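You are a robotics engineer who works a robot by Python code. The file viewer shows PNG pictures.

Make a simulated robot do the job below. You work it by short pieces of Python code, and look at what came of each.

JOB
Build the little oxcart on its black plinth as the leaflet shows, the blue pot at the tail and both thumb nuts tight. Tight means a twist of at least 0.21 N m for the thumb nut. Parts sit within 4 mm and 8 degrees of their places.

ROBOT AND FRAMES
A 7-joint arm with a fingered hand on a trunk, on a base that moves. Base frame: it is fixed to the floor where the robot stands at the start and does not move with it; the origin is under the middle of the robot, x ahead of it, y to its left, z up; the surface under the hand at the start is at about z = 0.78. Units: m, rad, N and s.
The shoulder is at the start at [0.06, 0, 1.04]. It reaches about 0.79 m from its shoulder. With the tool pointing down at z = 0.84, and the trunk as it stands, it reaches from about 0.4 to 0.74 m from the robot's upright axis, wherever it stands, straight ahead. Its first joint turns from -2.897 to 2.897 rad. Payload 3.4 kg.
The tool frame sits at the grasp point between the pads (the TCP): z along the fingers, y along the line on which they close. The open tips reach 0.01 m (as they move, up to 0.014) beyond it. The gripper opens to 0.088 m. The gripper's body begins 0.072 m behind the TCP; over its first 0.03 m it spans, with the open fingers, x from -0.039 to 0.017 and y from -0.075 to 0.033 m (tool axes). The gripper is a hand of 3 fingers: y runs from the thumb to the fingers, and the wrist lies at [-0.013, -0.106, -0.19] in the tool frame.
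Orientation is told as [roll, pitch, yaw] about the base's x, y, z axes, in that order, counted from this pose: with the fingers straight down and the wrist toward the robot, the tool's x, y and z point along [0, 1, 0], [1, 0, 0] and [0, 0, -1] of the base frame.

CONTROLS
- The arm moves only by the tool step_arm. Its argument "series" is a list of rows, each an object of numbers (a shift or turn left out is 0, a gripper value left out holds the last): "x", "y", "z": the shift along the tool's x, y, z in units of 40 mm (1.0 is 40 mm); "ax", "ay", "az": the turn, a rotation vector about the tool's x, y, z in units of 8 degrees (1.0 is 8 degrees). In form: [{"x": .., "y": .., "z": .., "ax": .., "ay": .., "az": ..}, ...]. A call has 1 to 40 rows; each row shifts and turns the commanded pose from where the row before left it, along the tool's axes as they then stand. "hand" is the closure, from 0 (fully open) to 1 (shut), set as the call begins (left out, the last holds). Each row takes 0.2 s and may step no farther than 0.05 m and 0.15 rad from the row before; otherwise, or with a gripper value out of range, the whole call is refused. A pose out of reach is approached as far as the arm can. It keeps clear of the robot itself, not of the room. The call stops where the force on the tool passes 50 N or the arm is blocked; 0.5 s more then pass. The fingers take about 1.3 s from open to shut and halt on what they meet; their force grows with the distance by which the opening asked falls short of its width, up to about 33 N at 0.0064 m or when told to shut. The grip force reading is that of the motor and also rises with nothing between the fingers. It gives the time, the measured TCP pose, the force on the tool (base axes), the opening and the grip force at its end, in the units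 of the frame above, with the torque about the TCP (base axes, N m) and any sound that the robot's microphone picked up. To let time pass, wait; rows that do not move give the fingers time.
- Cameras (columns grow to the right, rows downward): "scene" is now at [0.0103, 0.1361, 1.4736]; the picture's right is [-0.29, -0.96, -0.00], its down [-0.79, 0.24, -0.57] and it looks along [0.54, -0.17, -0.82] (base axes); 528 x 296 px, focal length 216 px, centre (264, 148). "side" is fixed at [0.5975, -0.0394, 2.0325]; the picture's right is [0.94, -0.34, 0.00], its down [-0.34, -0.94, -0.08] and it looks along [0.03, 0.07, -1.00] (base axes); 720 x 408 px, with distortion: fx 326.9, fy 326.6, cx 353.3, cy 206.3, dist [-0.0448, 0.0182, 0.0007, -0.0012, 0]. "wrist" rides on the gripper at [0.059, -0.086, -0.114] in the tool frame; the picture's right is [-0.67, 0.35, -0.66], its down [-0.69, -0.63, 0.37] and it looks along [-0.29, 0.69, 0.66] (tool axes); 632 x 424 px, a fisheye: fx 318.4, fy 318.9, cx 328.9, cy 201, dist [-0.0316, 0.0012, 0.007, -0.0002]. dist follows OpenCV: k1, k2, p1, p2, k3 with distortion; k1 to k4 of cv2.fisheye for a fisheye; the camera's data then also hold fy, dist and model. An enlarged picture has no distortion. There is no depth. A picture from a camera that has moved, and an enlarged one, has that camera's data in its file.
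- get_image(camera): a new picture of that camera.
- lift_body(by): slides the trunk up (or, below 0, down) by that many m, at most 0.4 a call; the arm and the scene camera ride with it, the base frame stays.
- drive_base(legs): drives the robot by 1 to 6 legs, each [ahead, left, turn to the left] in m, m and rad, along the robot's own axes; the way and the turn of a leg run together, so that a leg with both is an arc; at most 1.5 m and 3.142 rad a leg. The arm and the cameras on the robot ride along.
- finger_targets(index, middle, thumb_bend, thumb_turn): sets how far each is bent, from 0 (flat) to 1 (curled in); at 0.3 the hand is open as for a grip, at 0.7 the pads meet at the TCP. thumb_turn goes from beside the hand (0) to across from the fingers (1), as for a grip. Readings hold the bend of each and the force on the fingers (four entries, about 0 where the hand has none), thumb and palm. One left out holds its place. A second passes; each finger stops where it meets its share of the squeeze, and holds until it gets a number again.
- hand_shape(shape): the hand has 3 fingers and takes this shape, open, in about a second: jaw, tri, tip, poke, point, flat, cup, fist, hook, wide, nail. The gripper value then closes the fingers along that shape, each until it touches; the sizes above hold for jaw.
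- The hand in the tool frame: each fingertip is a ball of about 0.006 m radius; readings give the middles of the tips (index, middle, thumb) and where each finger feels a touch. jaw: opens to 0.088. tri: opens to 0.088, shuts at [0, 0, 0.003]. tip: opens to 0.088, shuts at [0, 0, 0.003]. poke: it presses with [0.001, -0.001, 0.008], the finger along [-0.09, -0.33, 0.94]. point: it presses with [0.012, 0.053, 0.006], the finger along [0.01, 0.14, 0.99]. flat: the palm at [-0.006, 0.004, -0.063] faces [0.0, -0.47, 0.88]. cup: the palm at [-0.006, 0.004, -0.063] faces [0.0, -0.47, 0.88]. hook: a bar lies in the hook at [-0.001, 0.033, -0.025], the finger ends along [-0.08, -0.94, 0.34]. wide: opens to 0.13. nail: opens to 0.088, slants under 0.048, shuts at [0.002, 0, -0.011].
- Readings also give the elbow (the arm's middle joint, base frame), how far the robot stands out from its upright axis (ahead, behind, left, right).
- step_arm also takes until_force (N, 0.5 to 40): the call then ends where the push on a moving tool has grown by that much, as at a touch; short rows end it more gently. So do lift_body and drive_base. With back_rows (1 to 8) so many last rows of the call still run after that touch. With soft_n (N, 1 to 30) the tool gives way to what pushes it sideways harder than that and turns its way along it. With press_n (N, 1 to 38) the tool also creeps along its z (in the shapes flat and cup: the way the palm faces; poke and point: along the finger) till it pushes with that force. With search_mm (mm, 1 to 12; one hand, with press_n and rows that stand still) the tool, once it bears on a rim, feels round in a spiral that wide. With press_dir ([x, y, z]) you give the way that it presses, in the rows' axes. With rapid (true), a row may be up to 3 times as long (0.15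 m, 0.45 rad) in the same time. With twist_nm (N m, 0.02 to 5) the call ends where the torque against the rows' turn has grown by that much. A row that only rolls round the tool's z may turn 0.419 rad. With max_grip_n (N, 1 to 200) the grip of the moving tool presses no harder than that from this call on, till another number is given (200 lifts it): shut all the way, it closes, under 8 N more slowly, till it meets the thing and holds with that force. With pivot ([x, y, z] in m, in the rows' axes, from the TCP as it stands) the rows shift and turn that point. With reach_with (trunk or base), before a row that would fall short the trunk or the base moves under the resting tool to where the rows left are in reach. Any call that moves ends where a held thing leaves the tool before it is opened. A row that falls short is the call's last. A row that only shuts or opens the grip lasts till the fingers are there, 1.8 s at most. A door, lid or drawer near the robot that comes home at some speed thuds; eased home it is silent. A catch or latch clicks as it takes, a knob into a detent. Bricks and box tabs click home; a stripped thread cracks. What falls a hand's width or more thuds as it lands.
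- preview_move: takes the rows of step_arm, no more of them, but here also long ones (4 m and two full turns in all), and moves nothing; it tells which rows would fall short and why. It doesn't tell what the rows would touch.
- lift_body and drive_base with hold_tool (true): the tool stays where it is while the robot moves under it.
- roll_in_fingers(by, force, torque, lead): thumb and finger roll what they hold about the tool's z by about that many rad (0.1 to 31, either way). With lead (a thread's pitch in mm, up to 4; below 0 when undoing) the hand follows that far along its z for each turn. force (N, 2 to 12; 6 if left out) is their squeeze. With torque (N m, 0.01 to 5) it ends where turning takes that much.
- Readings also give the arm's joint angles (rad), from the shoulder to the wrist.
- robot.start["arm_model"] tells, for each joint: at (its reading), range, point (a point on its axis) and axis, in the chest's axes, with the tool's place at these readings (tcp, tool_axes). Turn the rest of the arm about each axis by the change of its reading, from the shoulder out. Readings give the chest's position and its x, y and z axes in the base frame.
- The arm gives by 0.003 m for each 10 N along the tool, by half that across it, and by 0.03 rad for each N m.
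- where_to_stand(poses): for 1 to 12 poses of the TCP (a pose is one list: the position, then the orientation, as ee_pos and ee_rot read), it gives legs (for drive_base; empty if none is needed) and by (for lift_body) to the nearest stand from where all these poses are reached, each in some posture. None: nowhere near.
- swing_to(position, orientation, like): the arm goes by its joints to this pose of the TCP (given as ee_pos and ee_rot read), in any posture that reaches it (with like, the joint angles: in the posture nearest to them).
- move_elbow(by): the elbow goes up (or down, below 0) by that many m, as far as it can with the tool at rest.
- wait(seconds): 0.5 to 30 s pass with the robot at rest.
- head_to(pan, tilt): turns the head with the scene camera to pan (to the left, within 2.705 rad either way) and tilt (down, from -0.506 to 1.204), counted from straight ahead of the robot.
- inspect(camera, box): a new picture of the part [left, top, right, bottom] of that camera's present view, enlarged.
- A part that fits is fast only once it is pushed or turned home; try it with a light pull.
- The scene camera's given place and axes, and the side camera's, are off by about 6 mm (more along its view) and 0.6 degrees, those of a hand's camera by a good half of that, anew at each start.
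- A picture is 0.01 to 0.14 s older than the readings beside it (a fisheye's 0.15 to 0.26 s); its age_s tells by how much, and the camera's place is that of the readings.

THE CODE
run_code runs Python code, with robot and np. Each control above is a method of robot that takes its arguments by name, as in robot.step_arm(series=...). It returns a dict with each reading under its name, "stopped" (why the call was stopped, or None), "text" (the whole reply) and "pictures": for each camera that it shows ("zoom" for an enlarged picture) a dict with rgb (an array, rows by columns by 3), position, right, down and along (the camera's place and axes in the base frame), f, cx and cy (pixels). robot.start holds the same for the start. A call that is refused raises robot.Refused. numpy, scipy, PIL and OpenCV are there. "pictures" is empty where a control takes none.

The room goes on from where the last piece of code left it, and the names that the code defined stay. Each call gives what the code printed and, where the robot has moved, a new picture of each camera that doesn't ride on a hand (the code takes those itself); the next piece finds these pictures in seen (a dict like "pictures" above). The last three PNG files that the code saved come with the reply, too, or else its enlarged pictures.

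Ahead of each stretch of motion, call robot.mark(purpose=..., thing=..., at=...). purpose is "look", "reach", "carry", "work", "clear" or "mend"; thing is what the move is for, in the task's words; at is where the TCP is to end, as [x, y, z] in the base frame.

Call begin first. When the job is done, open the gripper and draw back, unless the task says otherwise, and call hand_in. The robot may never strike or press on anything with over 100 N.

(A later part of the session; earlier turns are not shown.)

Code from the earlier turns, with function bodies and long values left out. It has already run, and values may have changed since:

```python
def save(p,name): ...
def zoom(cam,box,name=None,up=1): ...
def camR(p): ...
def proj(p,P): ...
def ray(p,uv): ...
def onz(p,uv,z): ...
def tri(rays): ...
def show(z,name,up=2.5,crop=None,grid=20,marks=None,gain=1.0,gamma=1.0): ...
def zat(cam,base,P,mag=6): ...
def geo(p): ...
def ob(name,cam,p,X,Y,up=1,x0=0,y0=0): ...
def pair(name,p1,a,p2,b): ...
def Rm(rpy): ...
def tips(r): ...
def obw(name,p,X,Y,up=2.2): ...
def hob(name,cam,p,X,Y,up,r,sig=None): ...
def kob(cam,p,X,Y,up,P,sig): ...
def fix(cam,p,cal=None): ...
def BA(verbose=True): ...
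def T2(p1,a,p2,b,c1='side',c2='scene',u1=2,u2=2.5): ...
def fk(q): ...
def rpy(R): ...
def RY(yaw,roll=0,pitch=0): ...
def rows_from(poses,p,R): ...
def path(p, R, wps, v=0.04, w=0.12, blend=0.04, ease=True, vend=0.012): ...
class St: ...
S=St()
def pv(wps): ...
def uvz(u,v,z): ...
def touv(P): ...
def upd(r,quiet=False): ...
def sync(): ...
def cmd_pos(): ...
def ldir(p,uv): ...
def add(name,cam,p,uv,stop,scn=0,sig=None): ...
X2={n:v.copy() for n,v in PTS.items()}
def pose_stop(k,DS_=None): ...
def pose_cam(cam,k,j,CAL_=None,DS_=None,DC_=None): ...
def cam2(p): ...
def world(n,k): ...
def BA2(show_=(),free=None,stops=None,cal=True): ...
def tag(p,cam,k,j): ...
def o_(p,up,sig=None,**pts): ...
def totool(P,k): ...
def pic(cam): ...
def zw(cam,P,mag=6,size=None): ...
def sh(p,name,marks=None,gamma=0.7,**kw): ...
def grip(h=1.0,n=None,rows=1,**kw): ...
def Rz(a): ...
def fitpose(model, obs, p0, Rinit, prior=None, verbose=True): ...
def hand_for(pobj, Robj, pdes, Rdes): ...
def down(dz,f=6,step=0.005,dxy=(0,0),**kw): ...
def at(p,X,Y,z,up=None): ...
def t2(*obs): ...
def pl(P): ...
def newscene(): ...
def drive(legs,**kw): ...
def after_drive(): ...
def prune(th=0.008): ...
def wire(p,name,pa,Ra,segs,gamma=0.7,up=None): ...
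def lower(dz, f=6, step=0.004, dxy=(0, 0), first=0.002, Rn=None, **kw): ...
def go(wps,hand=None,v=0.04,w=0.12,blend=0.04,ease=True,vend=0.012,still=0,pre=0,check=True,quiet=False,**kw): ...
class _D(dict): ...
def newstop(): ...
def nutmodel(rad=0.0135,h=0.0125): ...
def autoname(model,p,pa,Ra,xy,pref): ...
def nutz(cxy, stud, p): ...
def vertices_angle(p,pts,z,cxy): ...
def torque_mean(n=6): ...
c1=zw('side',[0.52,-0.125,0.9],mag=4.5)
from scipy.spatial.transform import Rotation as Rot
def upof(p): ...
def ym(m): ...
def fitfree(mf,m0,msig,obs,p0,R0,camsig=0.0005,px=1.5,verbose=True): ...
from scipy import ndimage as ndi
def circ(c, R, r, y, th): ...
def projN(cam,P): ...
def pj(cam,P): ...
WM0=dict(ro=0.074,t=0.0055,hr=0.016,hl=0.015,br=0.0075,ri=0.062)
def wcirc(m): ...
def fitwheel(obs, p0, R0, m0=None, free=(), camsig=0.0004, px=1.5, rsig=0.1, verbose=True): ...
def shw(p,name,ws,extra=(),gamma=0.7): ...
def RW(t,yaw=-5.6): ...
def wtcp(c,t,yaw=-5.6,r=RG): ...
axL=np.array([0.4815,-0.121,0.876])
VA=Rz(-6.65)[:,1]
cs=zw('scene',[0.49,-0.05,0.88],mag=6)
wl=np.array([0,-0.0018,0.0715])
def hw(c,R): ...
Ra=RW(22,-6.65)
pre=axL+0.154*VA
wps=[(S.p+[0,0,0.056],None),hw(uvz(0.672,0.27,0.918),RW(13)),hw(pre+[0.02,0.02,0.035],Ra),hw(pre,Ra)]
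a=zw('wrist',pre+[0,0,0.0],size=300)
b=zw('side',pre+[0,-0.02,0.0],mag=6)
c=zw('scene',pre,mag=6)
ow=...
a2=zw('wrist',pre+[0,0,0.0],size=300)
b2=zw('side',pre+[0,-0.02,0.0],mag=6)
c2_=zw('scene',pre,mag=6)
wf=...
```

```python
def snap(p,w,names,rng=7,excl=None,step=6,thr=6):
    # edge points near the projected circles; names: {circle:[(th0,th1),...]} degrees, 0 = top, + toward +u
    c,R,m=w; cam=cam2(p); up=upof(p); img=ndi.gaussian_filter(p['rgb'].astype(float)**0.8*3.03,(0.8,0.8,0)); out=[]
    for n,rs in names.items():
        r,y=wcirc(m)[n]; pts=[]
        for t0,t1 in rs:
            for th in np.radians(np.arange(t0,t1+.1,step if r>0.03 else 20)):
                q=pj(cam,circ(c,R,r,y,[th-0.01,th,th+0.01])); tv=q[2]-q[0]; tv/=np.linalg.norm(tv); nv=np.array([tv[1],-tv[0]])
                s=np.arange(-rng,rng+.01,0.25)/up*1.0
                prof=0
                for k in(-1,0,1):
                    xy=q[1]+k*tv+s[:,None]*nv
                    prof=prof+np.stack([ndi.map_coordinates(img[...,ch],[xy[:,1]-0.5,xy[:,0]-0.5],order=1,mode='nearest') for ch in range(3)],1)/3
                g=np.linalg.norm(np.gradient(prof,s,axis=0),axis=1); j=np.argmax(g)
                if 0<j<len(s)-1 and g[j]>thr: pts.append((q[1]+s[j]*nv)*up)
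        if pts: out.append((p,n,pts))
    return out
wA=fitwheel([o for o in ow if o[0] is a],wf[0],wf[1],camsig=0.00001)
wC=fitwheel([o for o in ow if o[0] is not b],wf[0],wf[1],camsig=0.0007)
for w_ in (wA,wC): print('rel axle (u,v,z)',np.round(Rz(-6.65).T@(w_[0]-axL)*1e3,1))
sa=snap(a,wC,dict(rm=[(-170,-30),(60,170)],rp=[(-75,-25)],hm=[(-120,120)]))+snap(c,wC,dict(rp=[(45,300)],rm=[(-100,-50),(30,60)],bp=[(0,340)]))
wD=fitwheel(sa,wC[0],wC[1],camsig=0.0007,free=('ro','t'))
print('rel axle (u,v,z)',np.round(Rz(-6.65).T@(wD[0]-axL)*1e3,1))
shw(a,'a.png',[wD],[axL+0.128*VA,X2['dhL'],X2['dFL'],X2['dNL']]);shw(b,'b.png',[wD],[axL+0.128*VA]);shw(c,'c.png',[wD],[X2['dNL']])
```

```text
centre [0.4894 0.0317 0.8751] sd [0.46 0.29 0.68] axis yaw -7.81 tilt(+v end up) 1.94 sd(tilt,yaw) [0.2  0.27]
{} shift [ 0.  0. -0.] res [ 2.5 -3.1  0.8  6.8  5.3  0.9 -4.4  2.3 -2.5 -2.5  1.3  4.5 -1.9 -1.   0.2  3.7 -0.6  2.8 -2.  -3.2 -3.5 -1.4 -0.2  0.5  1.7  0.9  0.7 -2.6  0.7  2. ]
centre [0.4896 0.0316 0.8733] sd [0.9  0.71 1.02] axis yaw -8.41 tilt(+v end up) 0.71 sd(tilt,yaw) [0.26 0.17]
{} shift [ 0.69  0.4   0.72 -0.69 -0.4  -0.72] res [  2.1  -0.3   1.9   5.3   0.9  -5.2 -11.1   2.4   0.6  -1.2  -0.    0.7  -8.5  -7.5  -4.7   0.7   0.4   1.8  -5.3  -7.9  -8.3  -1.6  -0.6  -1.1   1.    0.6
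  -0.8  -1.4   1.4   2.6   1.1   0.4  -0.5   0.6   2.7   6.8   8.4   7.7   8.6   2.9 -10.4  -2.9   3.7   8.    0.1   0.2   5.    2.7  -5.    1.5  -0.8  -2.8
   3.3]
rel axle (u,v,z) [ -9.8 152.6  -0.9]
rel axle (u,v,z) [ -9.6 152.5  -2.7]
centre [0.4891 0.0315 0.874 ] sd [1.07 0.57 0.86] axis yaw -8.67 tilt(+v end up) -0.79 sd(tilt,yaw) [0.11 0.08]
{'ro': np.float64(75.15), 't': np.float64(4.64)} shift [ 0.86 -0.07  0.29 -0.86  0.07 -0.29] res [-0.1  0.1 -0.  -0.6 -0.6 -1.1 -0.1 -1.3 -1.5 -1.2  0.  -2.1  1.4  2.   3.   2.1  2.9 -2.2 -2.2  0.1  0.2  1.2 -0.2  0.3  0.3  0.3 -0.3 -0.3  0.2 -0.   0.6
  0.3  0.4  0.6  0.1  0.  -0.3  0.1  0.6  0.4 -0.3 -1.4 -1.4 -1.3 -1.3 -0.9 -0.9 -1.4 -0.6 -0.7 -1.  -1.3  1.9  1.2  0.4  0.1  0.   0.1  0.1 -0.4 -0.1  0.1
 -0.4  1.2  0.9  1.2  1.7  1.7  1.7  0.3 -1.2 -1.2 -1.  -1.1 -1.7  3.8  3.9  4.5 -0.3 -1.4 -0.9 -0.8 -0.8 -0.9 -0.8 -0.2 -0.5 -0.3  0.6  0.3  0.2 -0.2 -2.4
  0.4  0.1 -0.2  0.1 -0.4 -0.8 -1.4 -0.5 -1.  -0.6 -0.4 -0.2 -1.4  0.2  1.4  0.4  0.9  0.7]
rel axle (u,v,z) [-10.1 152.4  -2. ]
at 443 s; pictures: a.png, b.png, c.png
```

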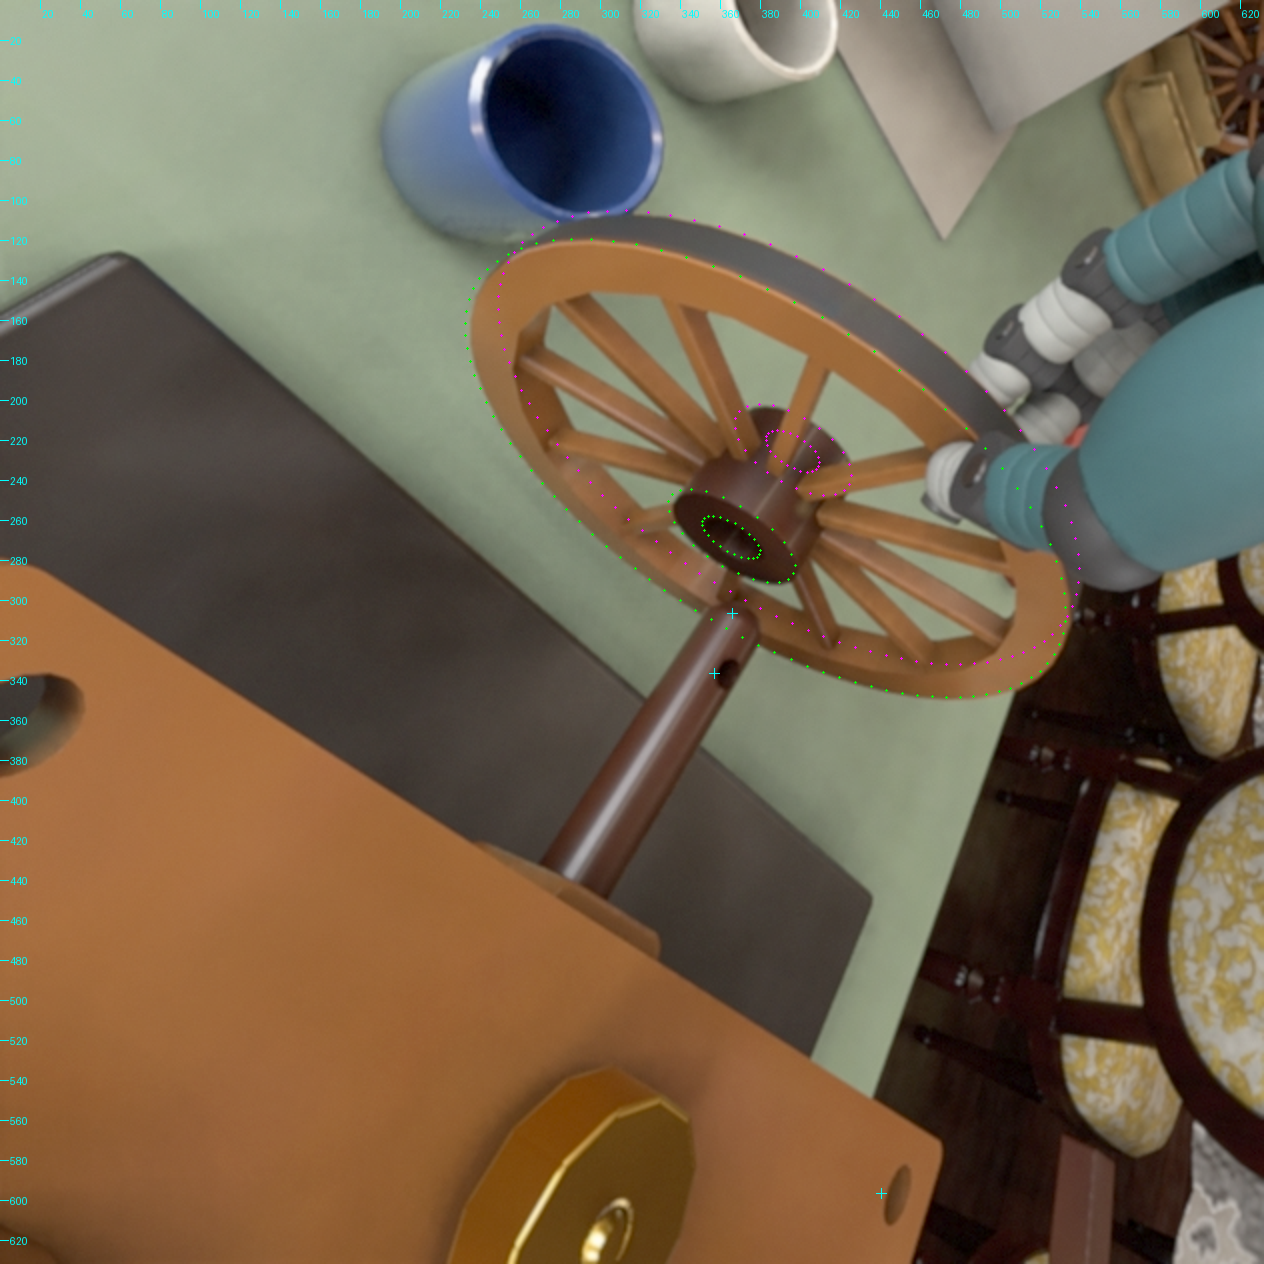

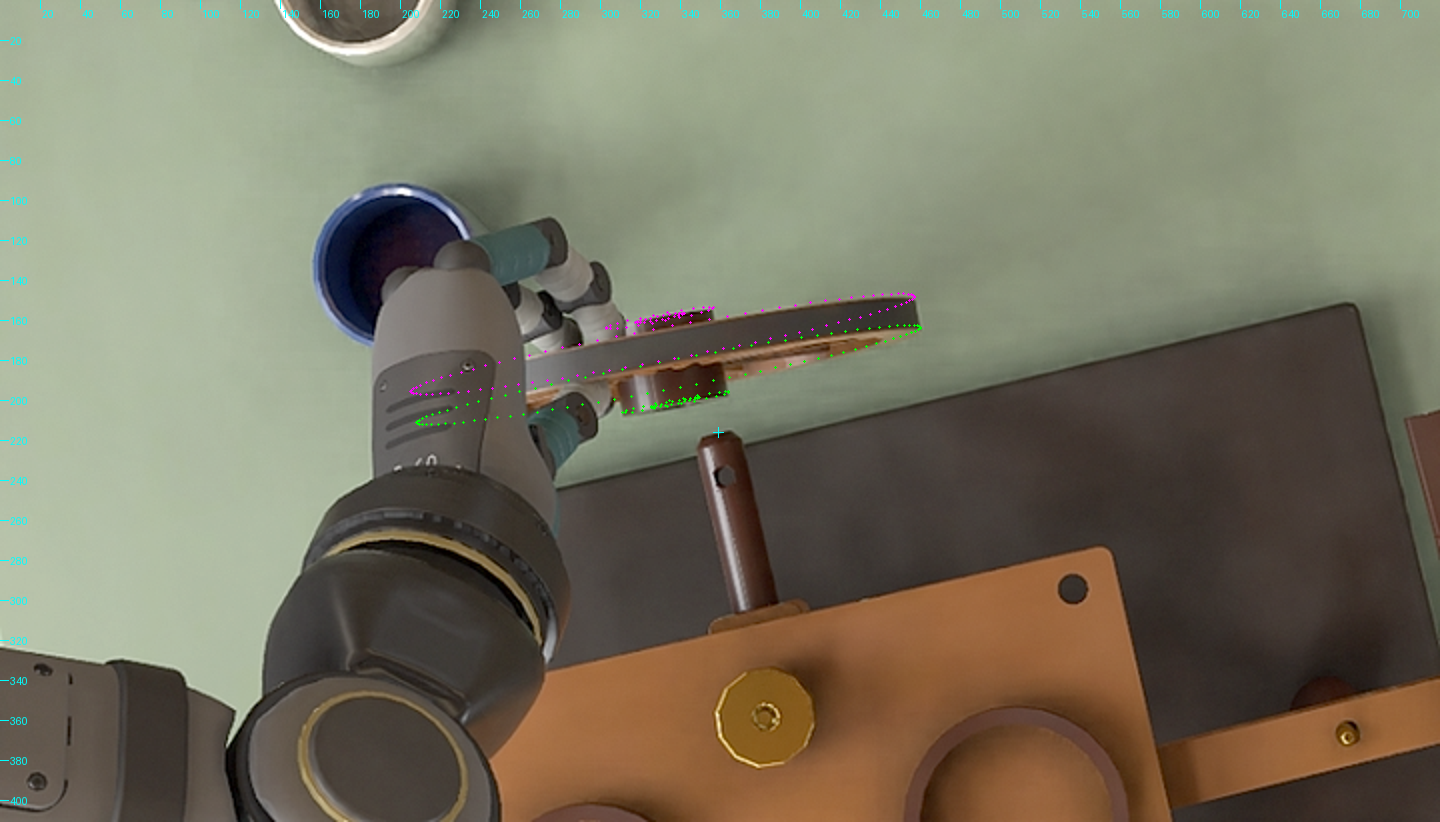

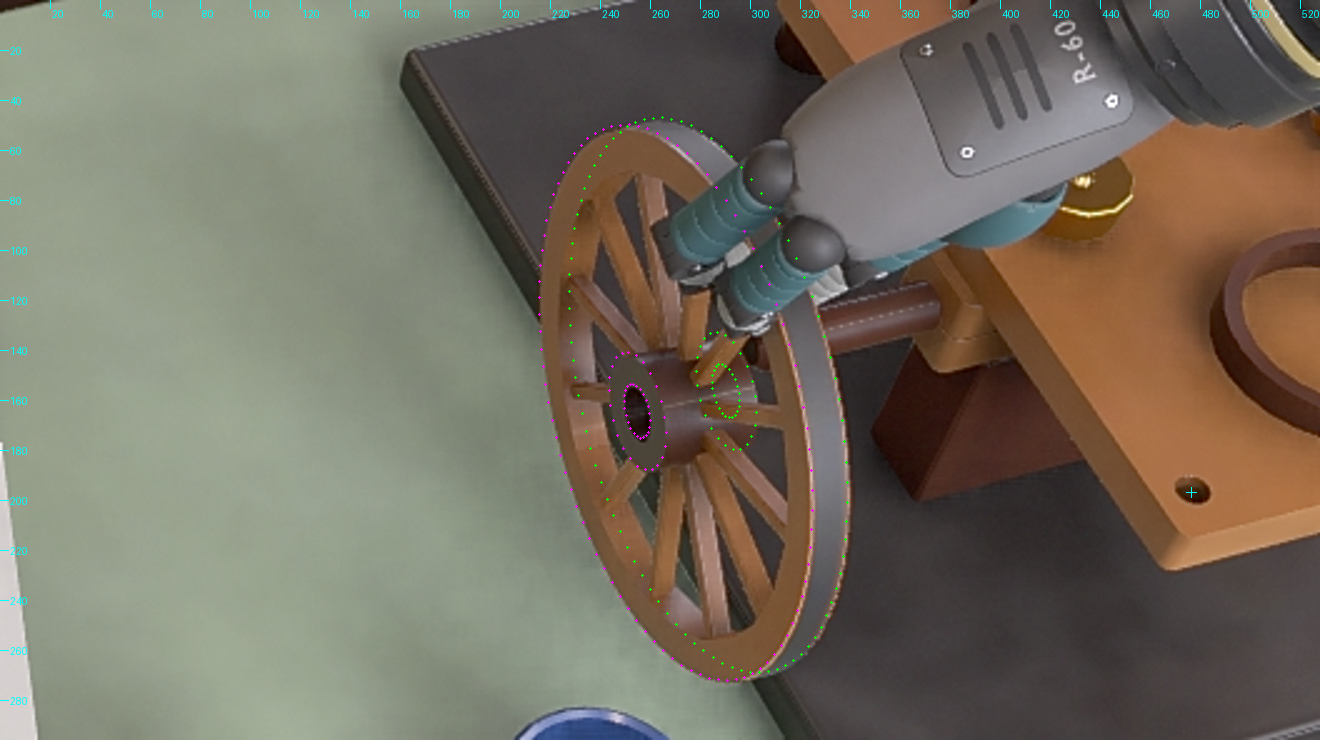

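```python
def align_w(w,cdes,ax_des):
    c,R,m=w; ax=R[:,1]; rv=np.cross(ax,ax_des); dR=Rot.from_rotvec(rv).as_matrix()
    return cdes+dR@(S.p-c), dR@S.R
wt=(wD[0]+[-0.0005,0,-0.0003],wD[1],wD[2])
tgt=axL+(0.128+0.0127+0.004)*VA
ph,Rh=align_w(wt,tgt,VA); print(ph,np.degrees(rpy(Rh)))
go([(ph,Rh)],v=0.01,w=0.04,still=2)
newstop()
wp=(tgt,Rz(-6.65),WM0)
a=zw('wrist',tgt,size=300); b=zw('side',tgt+[0,-0.02,0.0],mag=6); c=zw('scene',tgt,mag=6)
def fit_auto(specs,w0,rng=(12,6,5),**kw):
    w=w0
    for i,r in enumerate(rng):
        ob=sum([snap(p,w,nm,rng=r) for p,nm in specs],[])
        w=fitwheel(ob,w[0],w[1],verbose=False,**kw)
    ax=w[1][:,1]; print('n',sum(len(o[2]) for o in ob),'rel axle (u,v,z) mm',np.round(Rz(-6.65).T@(w[0]-axL)*1e3,1),'yaw %.2f tilt %.2f'%(np.degrees(np.arctan2(-ax[0],ax[1])),np.degrees(np.arcsin(ax[2]))))
    return w
SPw=dict(rm=[(-170,-30),(60,150)],rp=[(-75,-25)],hm=[(-120,120)]); SPc=dict(rp=[(45,300)],rm=[(-100,-50),(30,60)],bp=[(0,340)]); SPb=dict(rp=[(0,80)],rm=[(0,80),(100,160)],hm=[(-80,80)],hp=[(-60,60)])
wW=fit_auto([(a,SPw)],wp,camsig=1e-5)
wS=fit_auto([(b,SPb),(c,SPc)],wp,camsig=0.0003)
lm=[axL+0.128*VA,X2['dhL'],X2['dFL'],X2['dNL']]
shw(a,'a.png',[wW],lm);shw(b,'b.png',[wS],lm);shw(c,'c.png',[wS],lm)
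```

```text
[0.4823 0.0266 0.9446] [173.5775  21.2821 165.3987]
t 443.4 stop None pos [0.4829, 0.0269, 0.9453] rot [-21.9  -1.   85.4] F [-0.6, -0.5, -1.3] T [-0.01, 0.02, 0.02] gap 0.0034 grip 20.4
  q [1.344, 1.021, 0.794, 1.246, 0.052, 1.328, -2.492] ff [11.9, 6.4, 0.0, 0.0, 18.2, 0.0] tips [[0.0042, 0.0074, 0.002], [-0.0078, 0.0069, 0.0029], [0.0009, -0.0103, 0.001]] chest [0.0734, 0.3464, 1.1096]
  > mean force: [-0.09, -0.14, -0.87]
  > touch: [[0.0051, 0.0047, 0.0031], [-0.0079, 0.0035, 0.0033], [0.0009, -0.0073, 0.0017]]
  > joints allow a turn about the tool's z of: [6.283, -1.222]
n 59 rel axle (u,v,z) mm [  1.5 144.8   0. ] yaw -7.02 tilt -0.44
n 124 rel axle (u,v,z) mm [  1.3 144.9   0.1] yaw -6.70 tilt 0.13
at 443 s; pictures: scene, side, a.png, b.png, c.png
```

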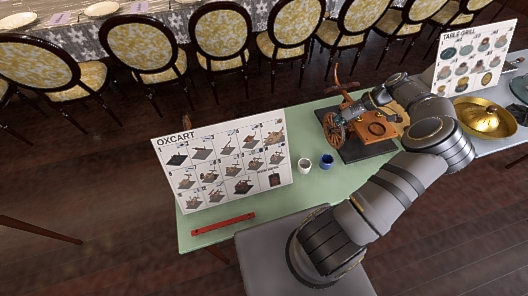

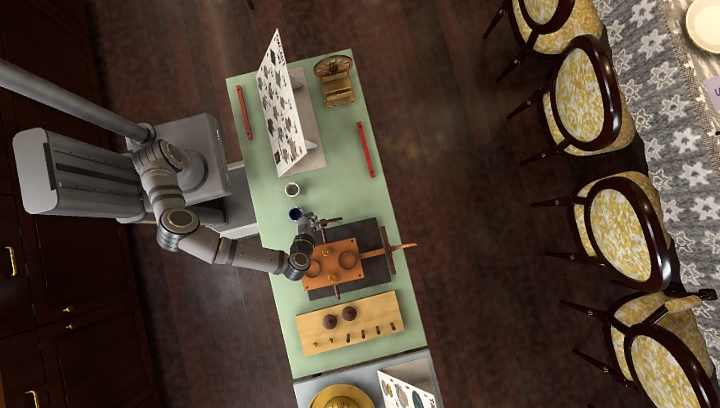

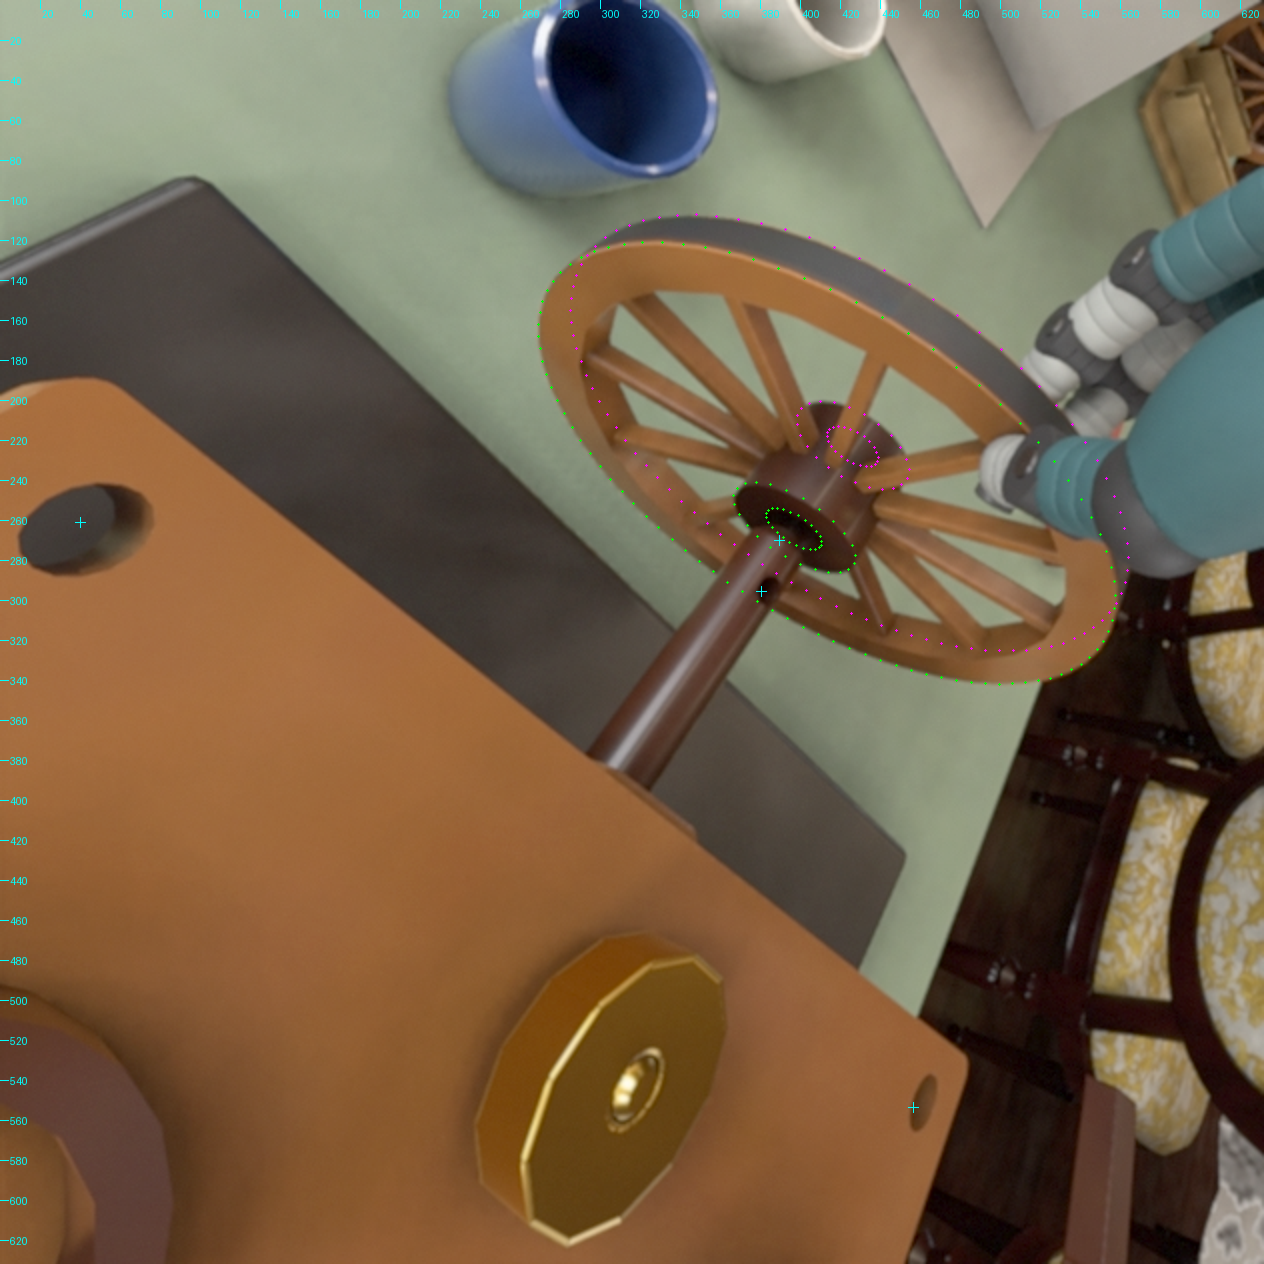

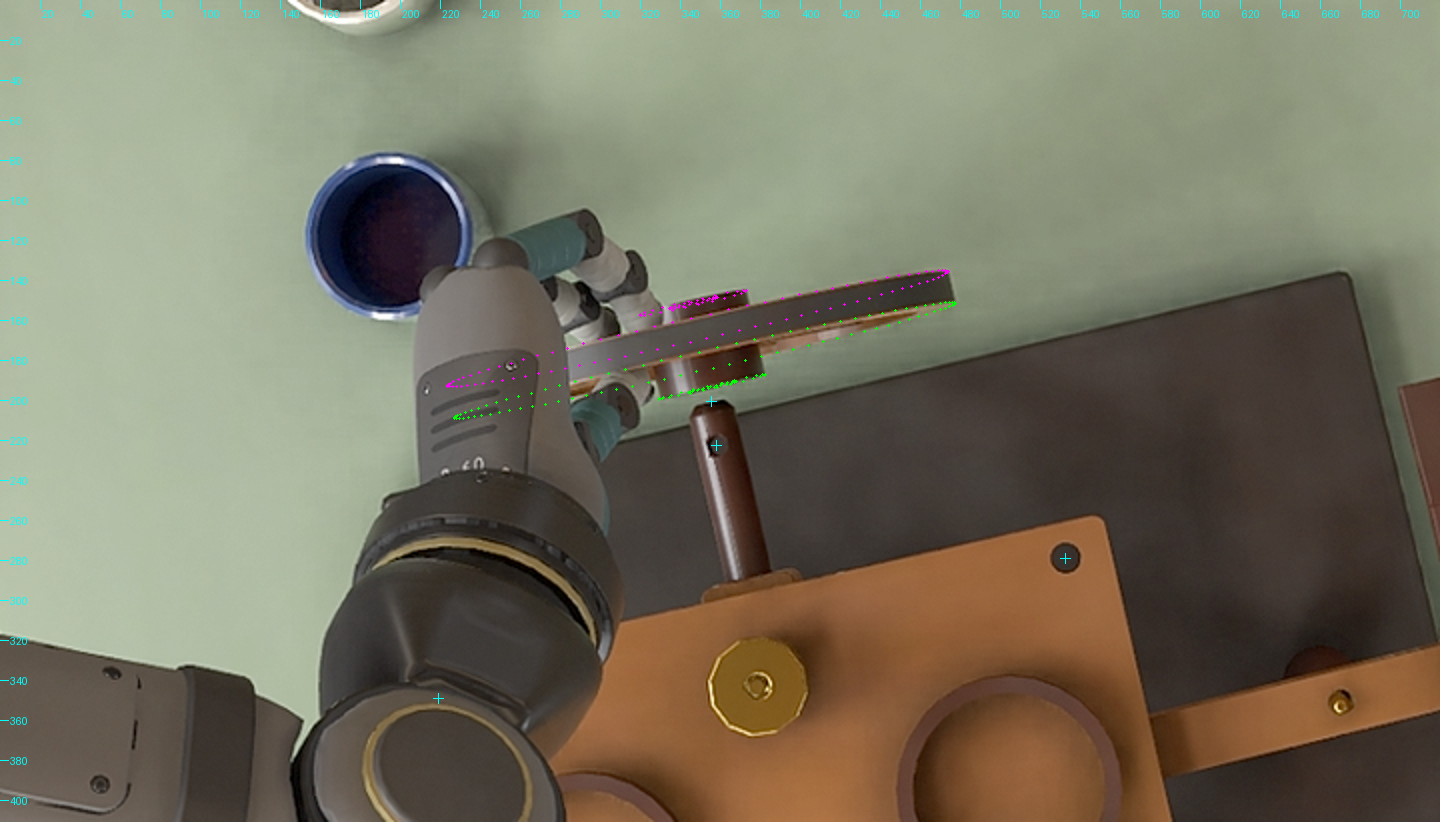

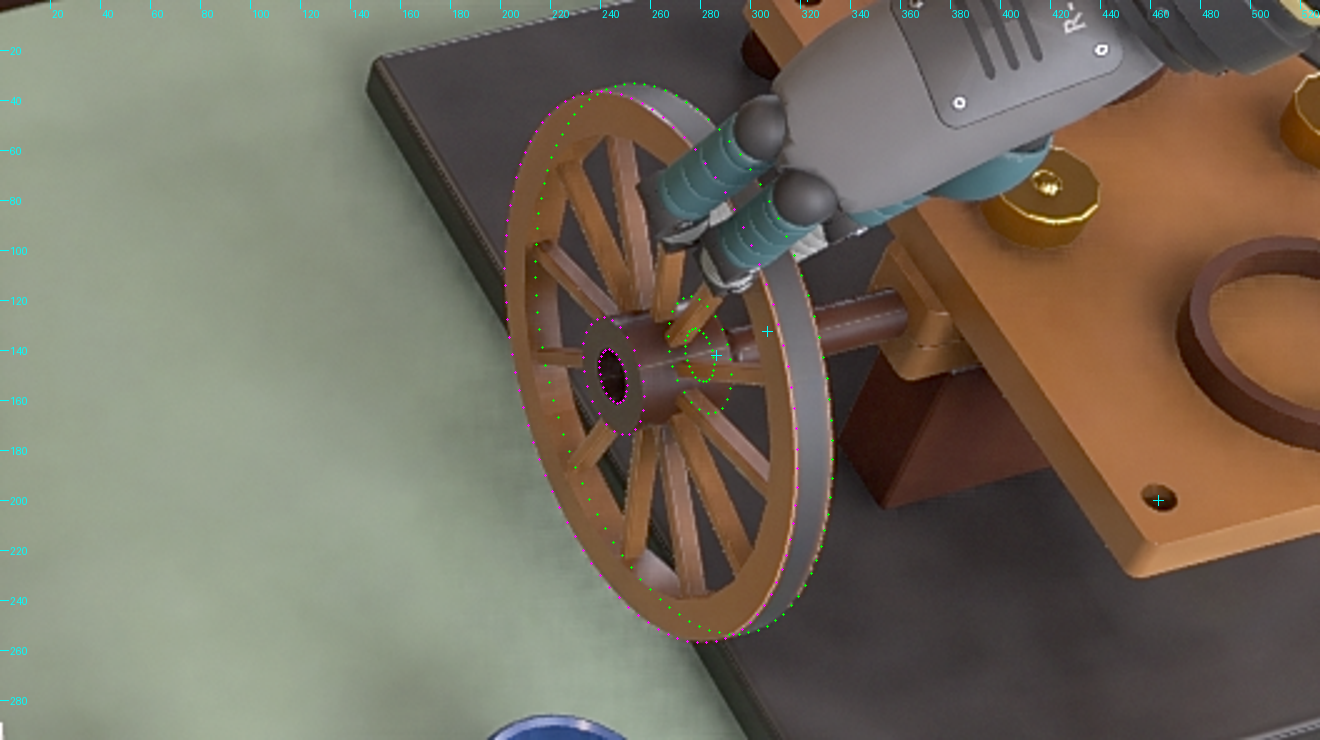

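```python
UA=Rz(-6.65)[:,0]
def slide(dvec,f=4,step=0.004,first=0.002,**kw):
    L=np.linalg.norm(dvec); dl=S.R.T@(np.array(dvec)/L); st=[first]; 
    while sum(st)<L-1e-6: st.append(min(step,L-sum(st)))
    p0=S.p.copy(); r=robot.step_arm(series=[dict(x=float(dl[0]*s/0.04),y=float(dl[1]*s/0.04),z=float(dl[2]*s/0.04)) for s in st],until_force=f,**kw)
    upd(r); after_drive(); print('slid',np.round((S.p-p0)@(np.array(dvec)/L),4),'of',round(L,4)); return r
go([(S.p-0.0009*UA-0.001*VA,None)],v=0.01,quiet=True)
slide(-0.056*VA,f=3.5)
newstop()
pw=axL+((S.p-ph)@VA+0.1449)*VA; print((pw-axL)@VA)
a=zw('wrist',pw,size=300); b=zw('side',pw+[0,-0.02,0.0],mag=6); c=zw('scene',pw,mag=6)
wS=fit_auto([(b,SPb),(c,SPc)],(pw,Rz(-6.65),WM0),camsig=0.0003)
shw(a,'a.png',[wS],lm);shw(b,'b.png',[wS],lm);shw(c,'c.png',[wS],lm)
```

```text
t 446.6 stop stopped in row 11: the force on the tool changed by as much as was asked; the commanded pose now lies on the row's line, as far along as the tool got pos [0.4782, -0.0052, 0.9453] rot [-22.1  -1.   85.4] F [0.7, 0.6, -1.0] T [-0.02, -0.01, 0.0] gap 0.0034 grip 19.8
  q [1.307, 1.101, 0.766, 1.058, 0.03, 1.435, -2.51] ff [10.0, 7.8, 0.1, 0.1, 18.0, 0.1] tips [[0.0082, 0.0058, 0.0027], [-0.0068, 0.0063, 0.003], [0.001, -0.0105, 0.0023]] chest [0.0732, 0.3461, 1.1096]
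  > touch: [[0.008, 0.0032, 0.0034], [-0.0078, 0.0028, 0.0032], [0.0015, -0.0071, 0.0028]]
  > joints allow a turn about the tool's z of: [6.283, -1.047]
  > stopped in row 11: the force on the tool changed by as much as was asked; the commanded pose now lies on the row's line, as far along as the tool got
cmd [ 0.4788 -0.0039  0.9456] [173.592   21.2582 165.3924]
slid 0.0297 of 0.056
0.11420408179851613
n 58 rel axle (u,v,z) mm [ -2.5 115.4   2.7] yaw -9.59 tilt -1.67
at 447 s; pictures: scene, side, a.png, b.png, c.png
```

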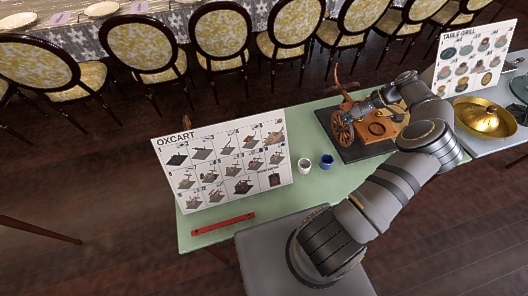

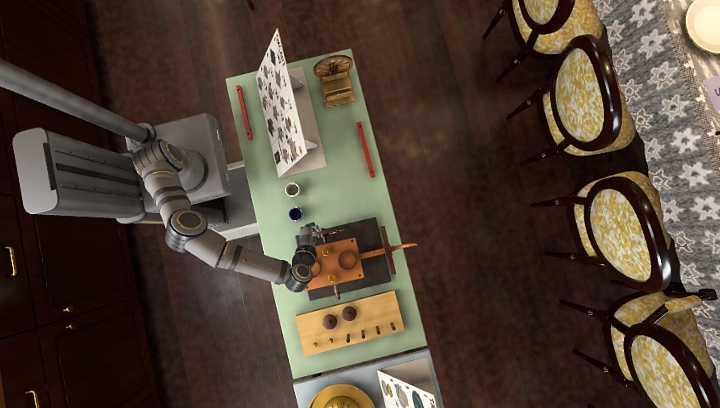

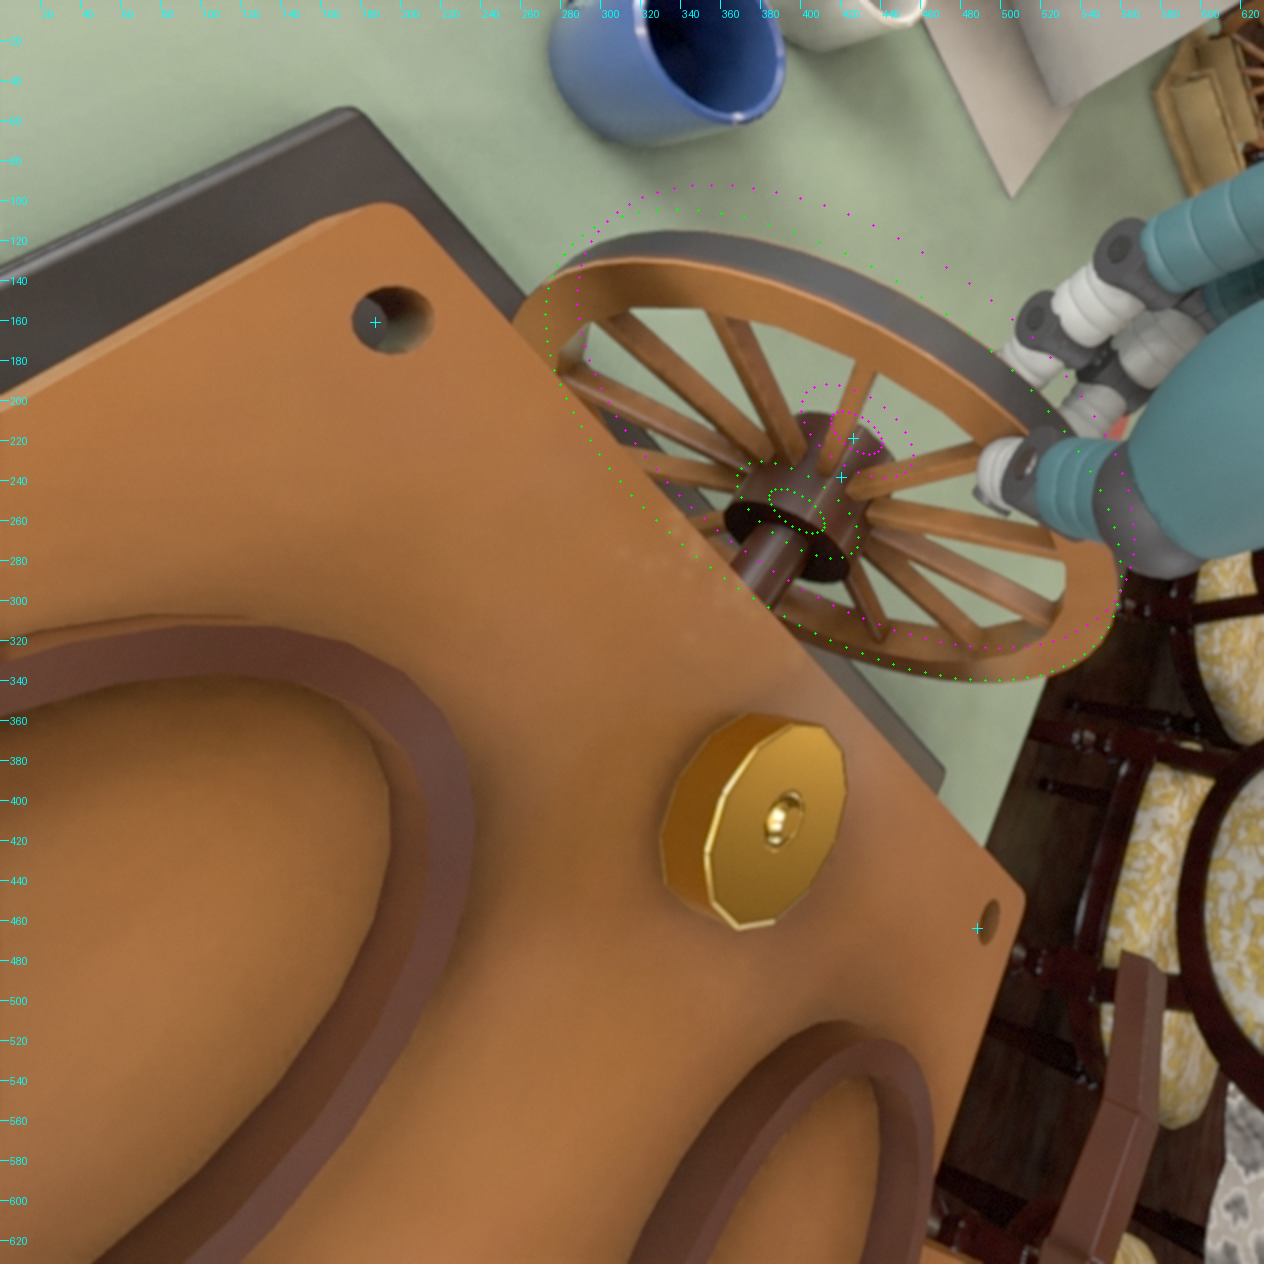

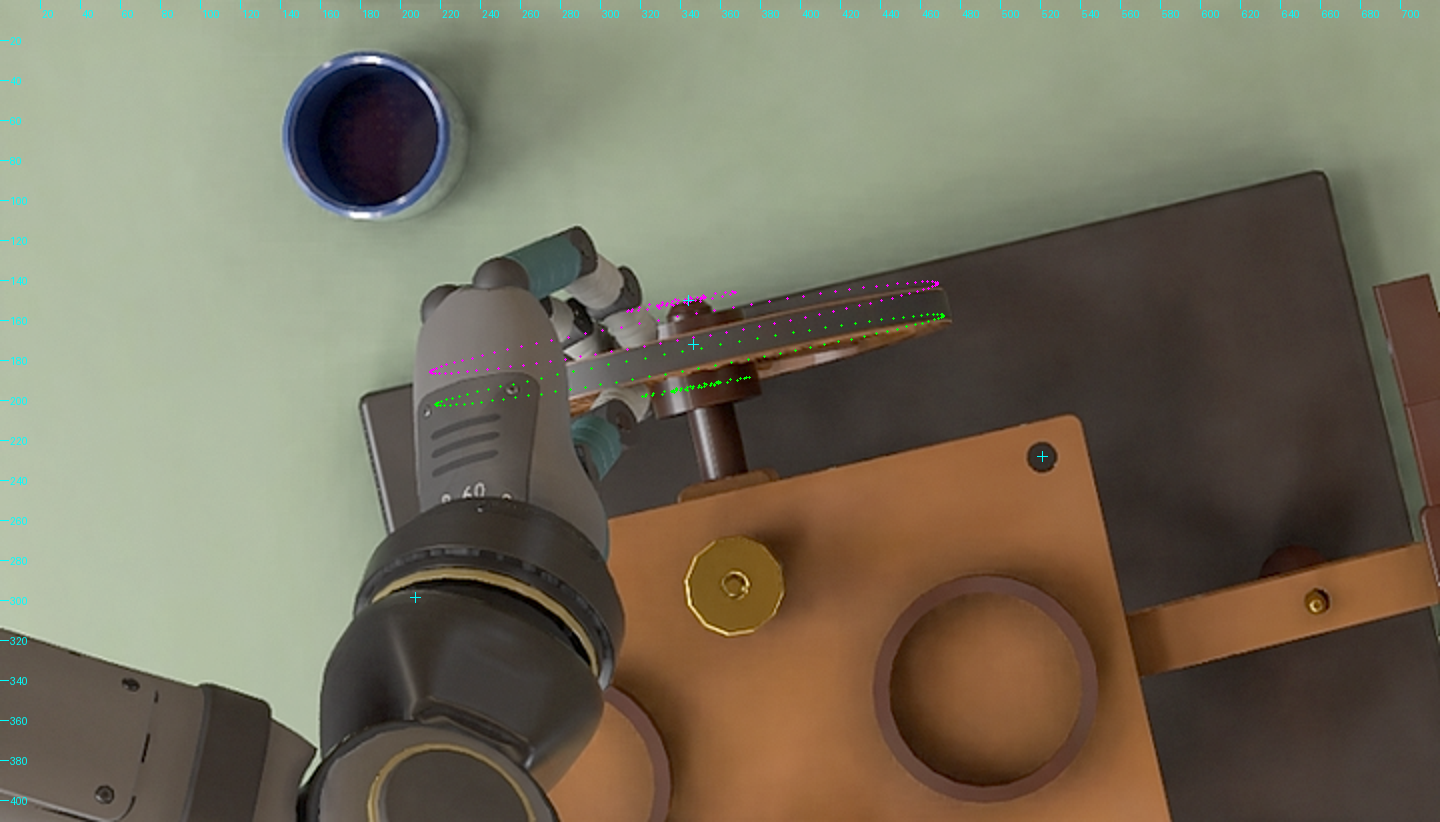

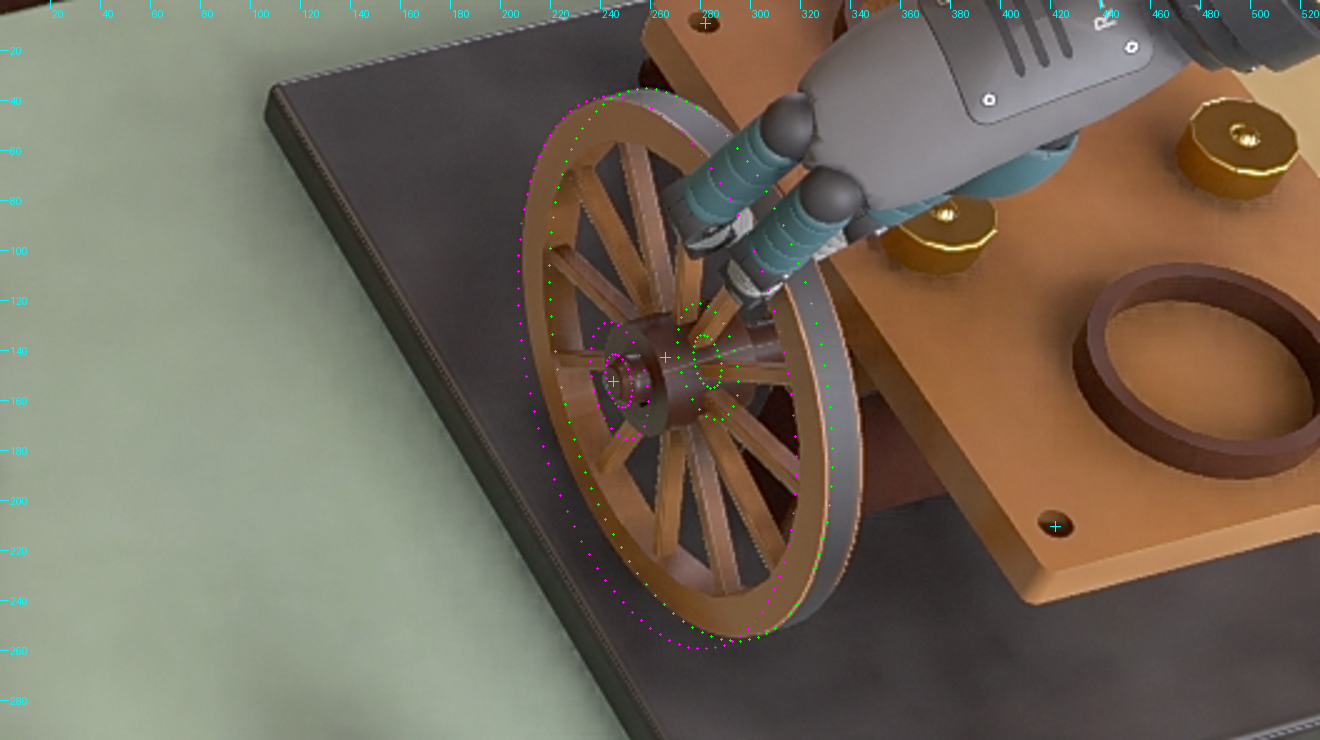

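```python
for tl in (-3,-1):
    w0=(axL+0.110*VA,Rz(-7.5)@Rot.from_euler('x',tl,degrees=True).as_matrix(),WM0)
    wS=fit_auto([(b,SPb),(c,SPc)],w0,camsig=0.0003)
print('tool',S.R.T@(wS[0]-S.p), S.R.T@wS[1][:,1])
r=robot.wait(seconds=0.6); print(r['mean force'] if 'mean force' in r else r['contact_force'],r['torque'],r['fingertips'])
shw(a,'a.png',[wS],lm);shw(b,'b.png',[wS],lm);shw(c,'c.png',[wS],lm)
```

```text
n 121 rel axle (u,v,z) mm [ -1.3 108.5   0.4] yaw -5.64 tilt -2.88
n 122 rel axle (u,v,z) mm [ -1.3 108.5   0.4] yaw -5.68 tilt -2.94
tool [ 0.0123 -0.0089  0.0695] [0.0074 0.9977 0.067 ]
[-0.02, 0.14, -1.73] [-0.03, 0.03, 0.04] [[0.0015, 0.0059, 0.0033], [-0.008, 0.0065, 0.0023], [0.001, -0.0105, 0.0023]]
at 447 s; pictures: scene, side, a.png, b.png, c.png
```

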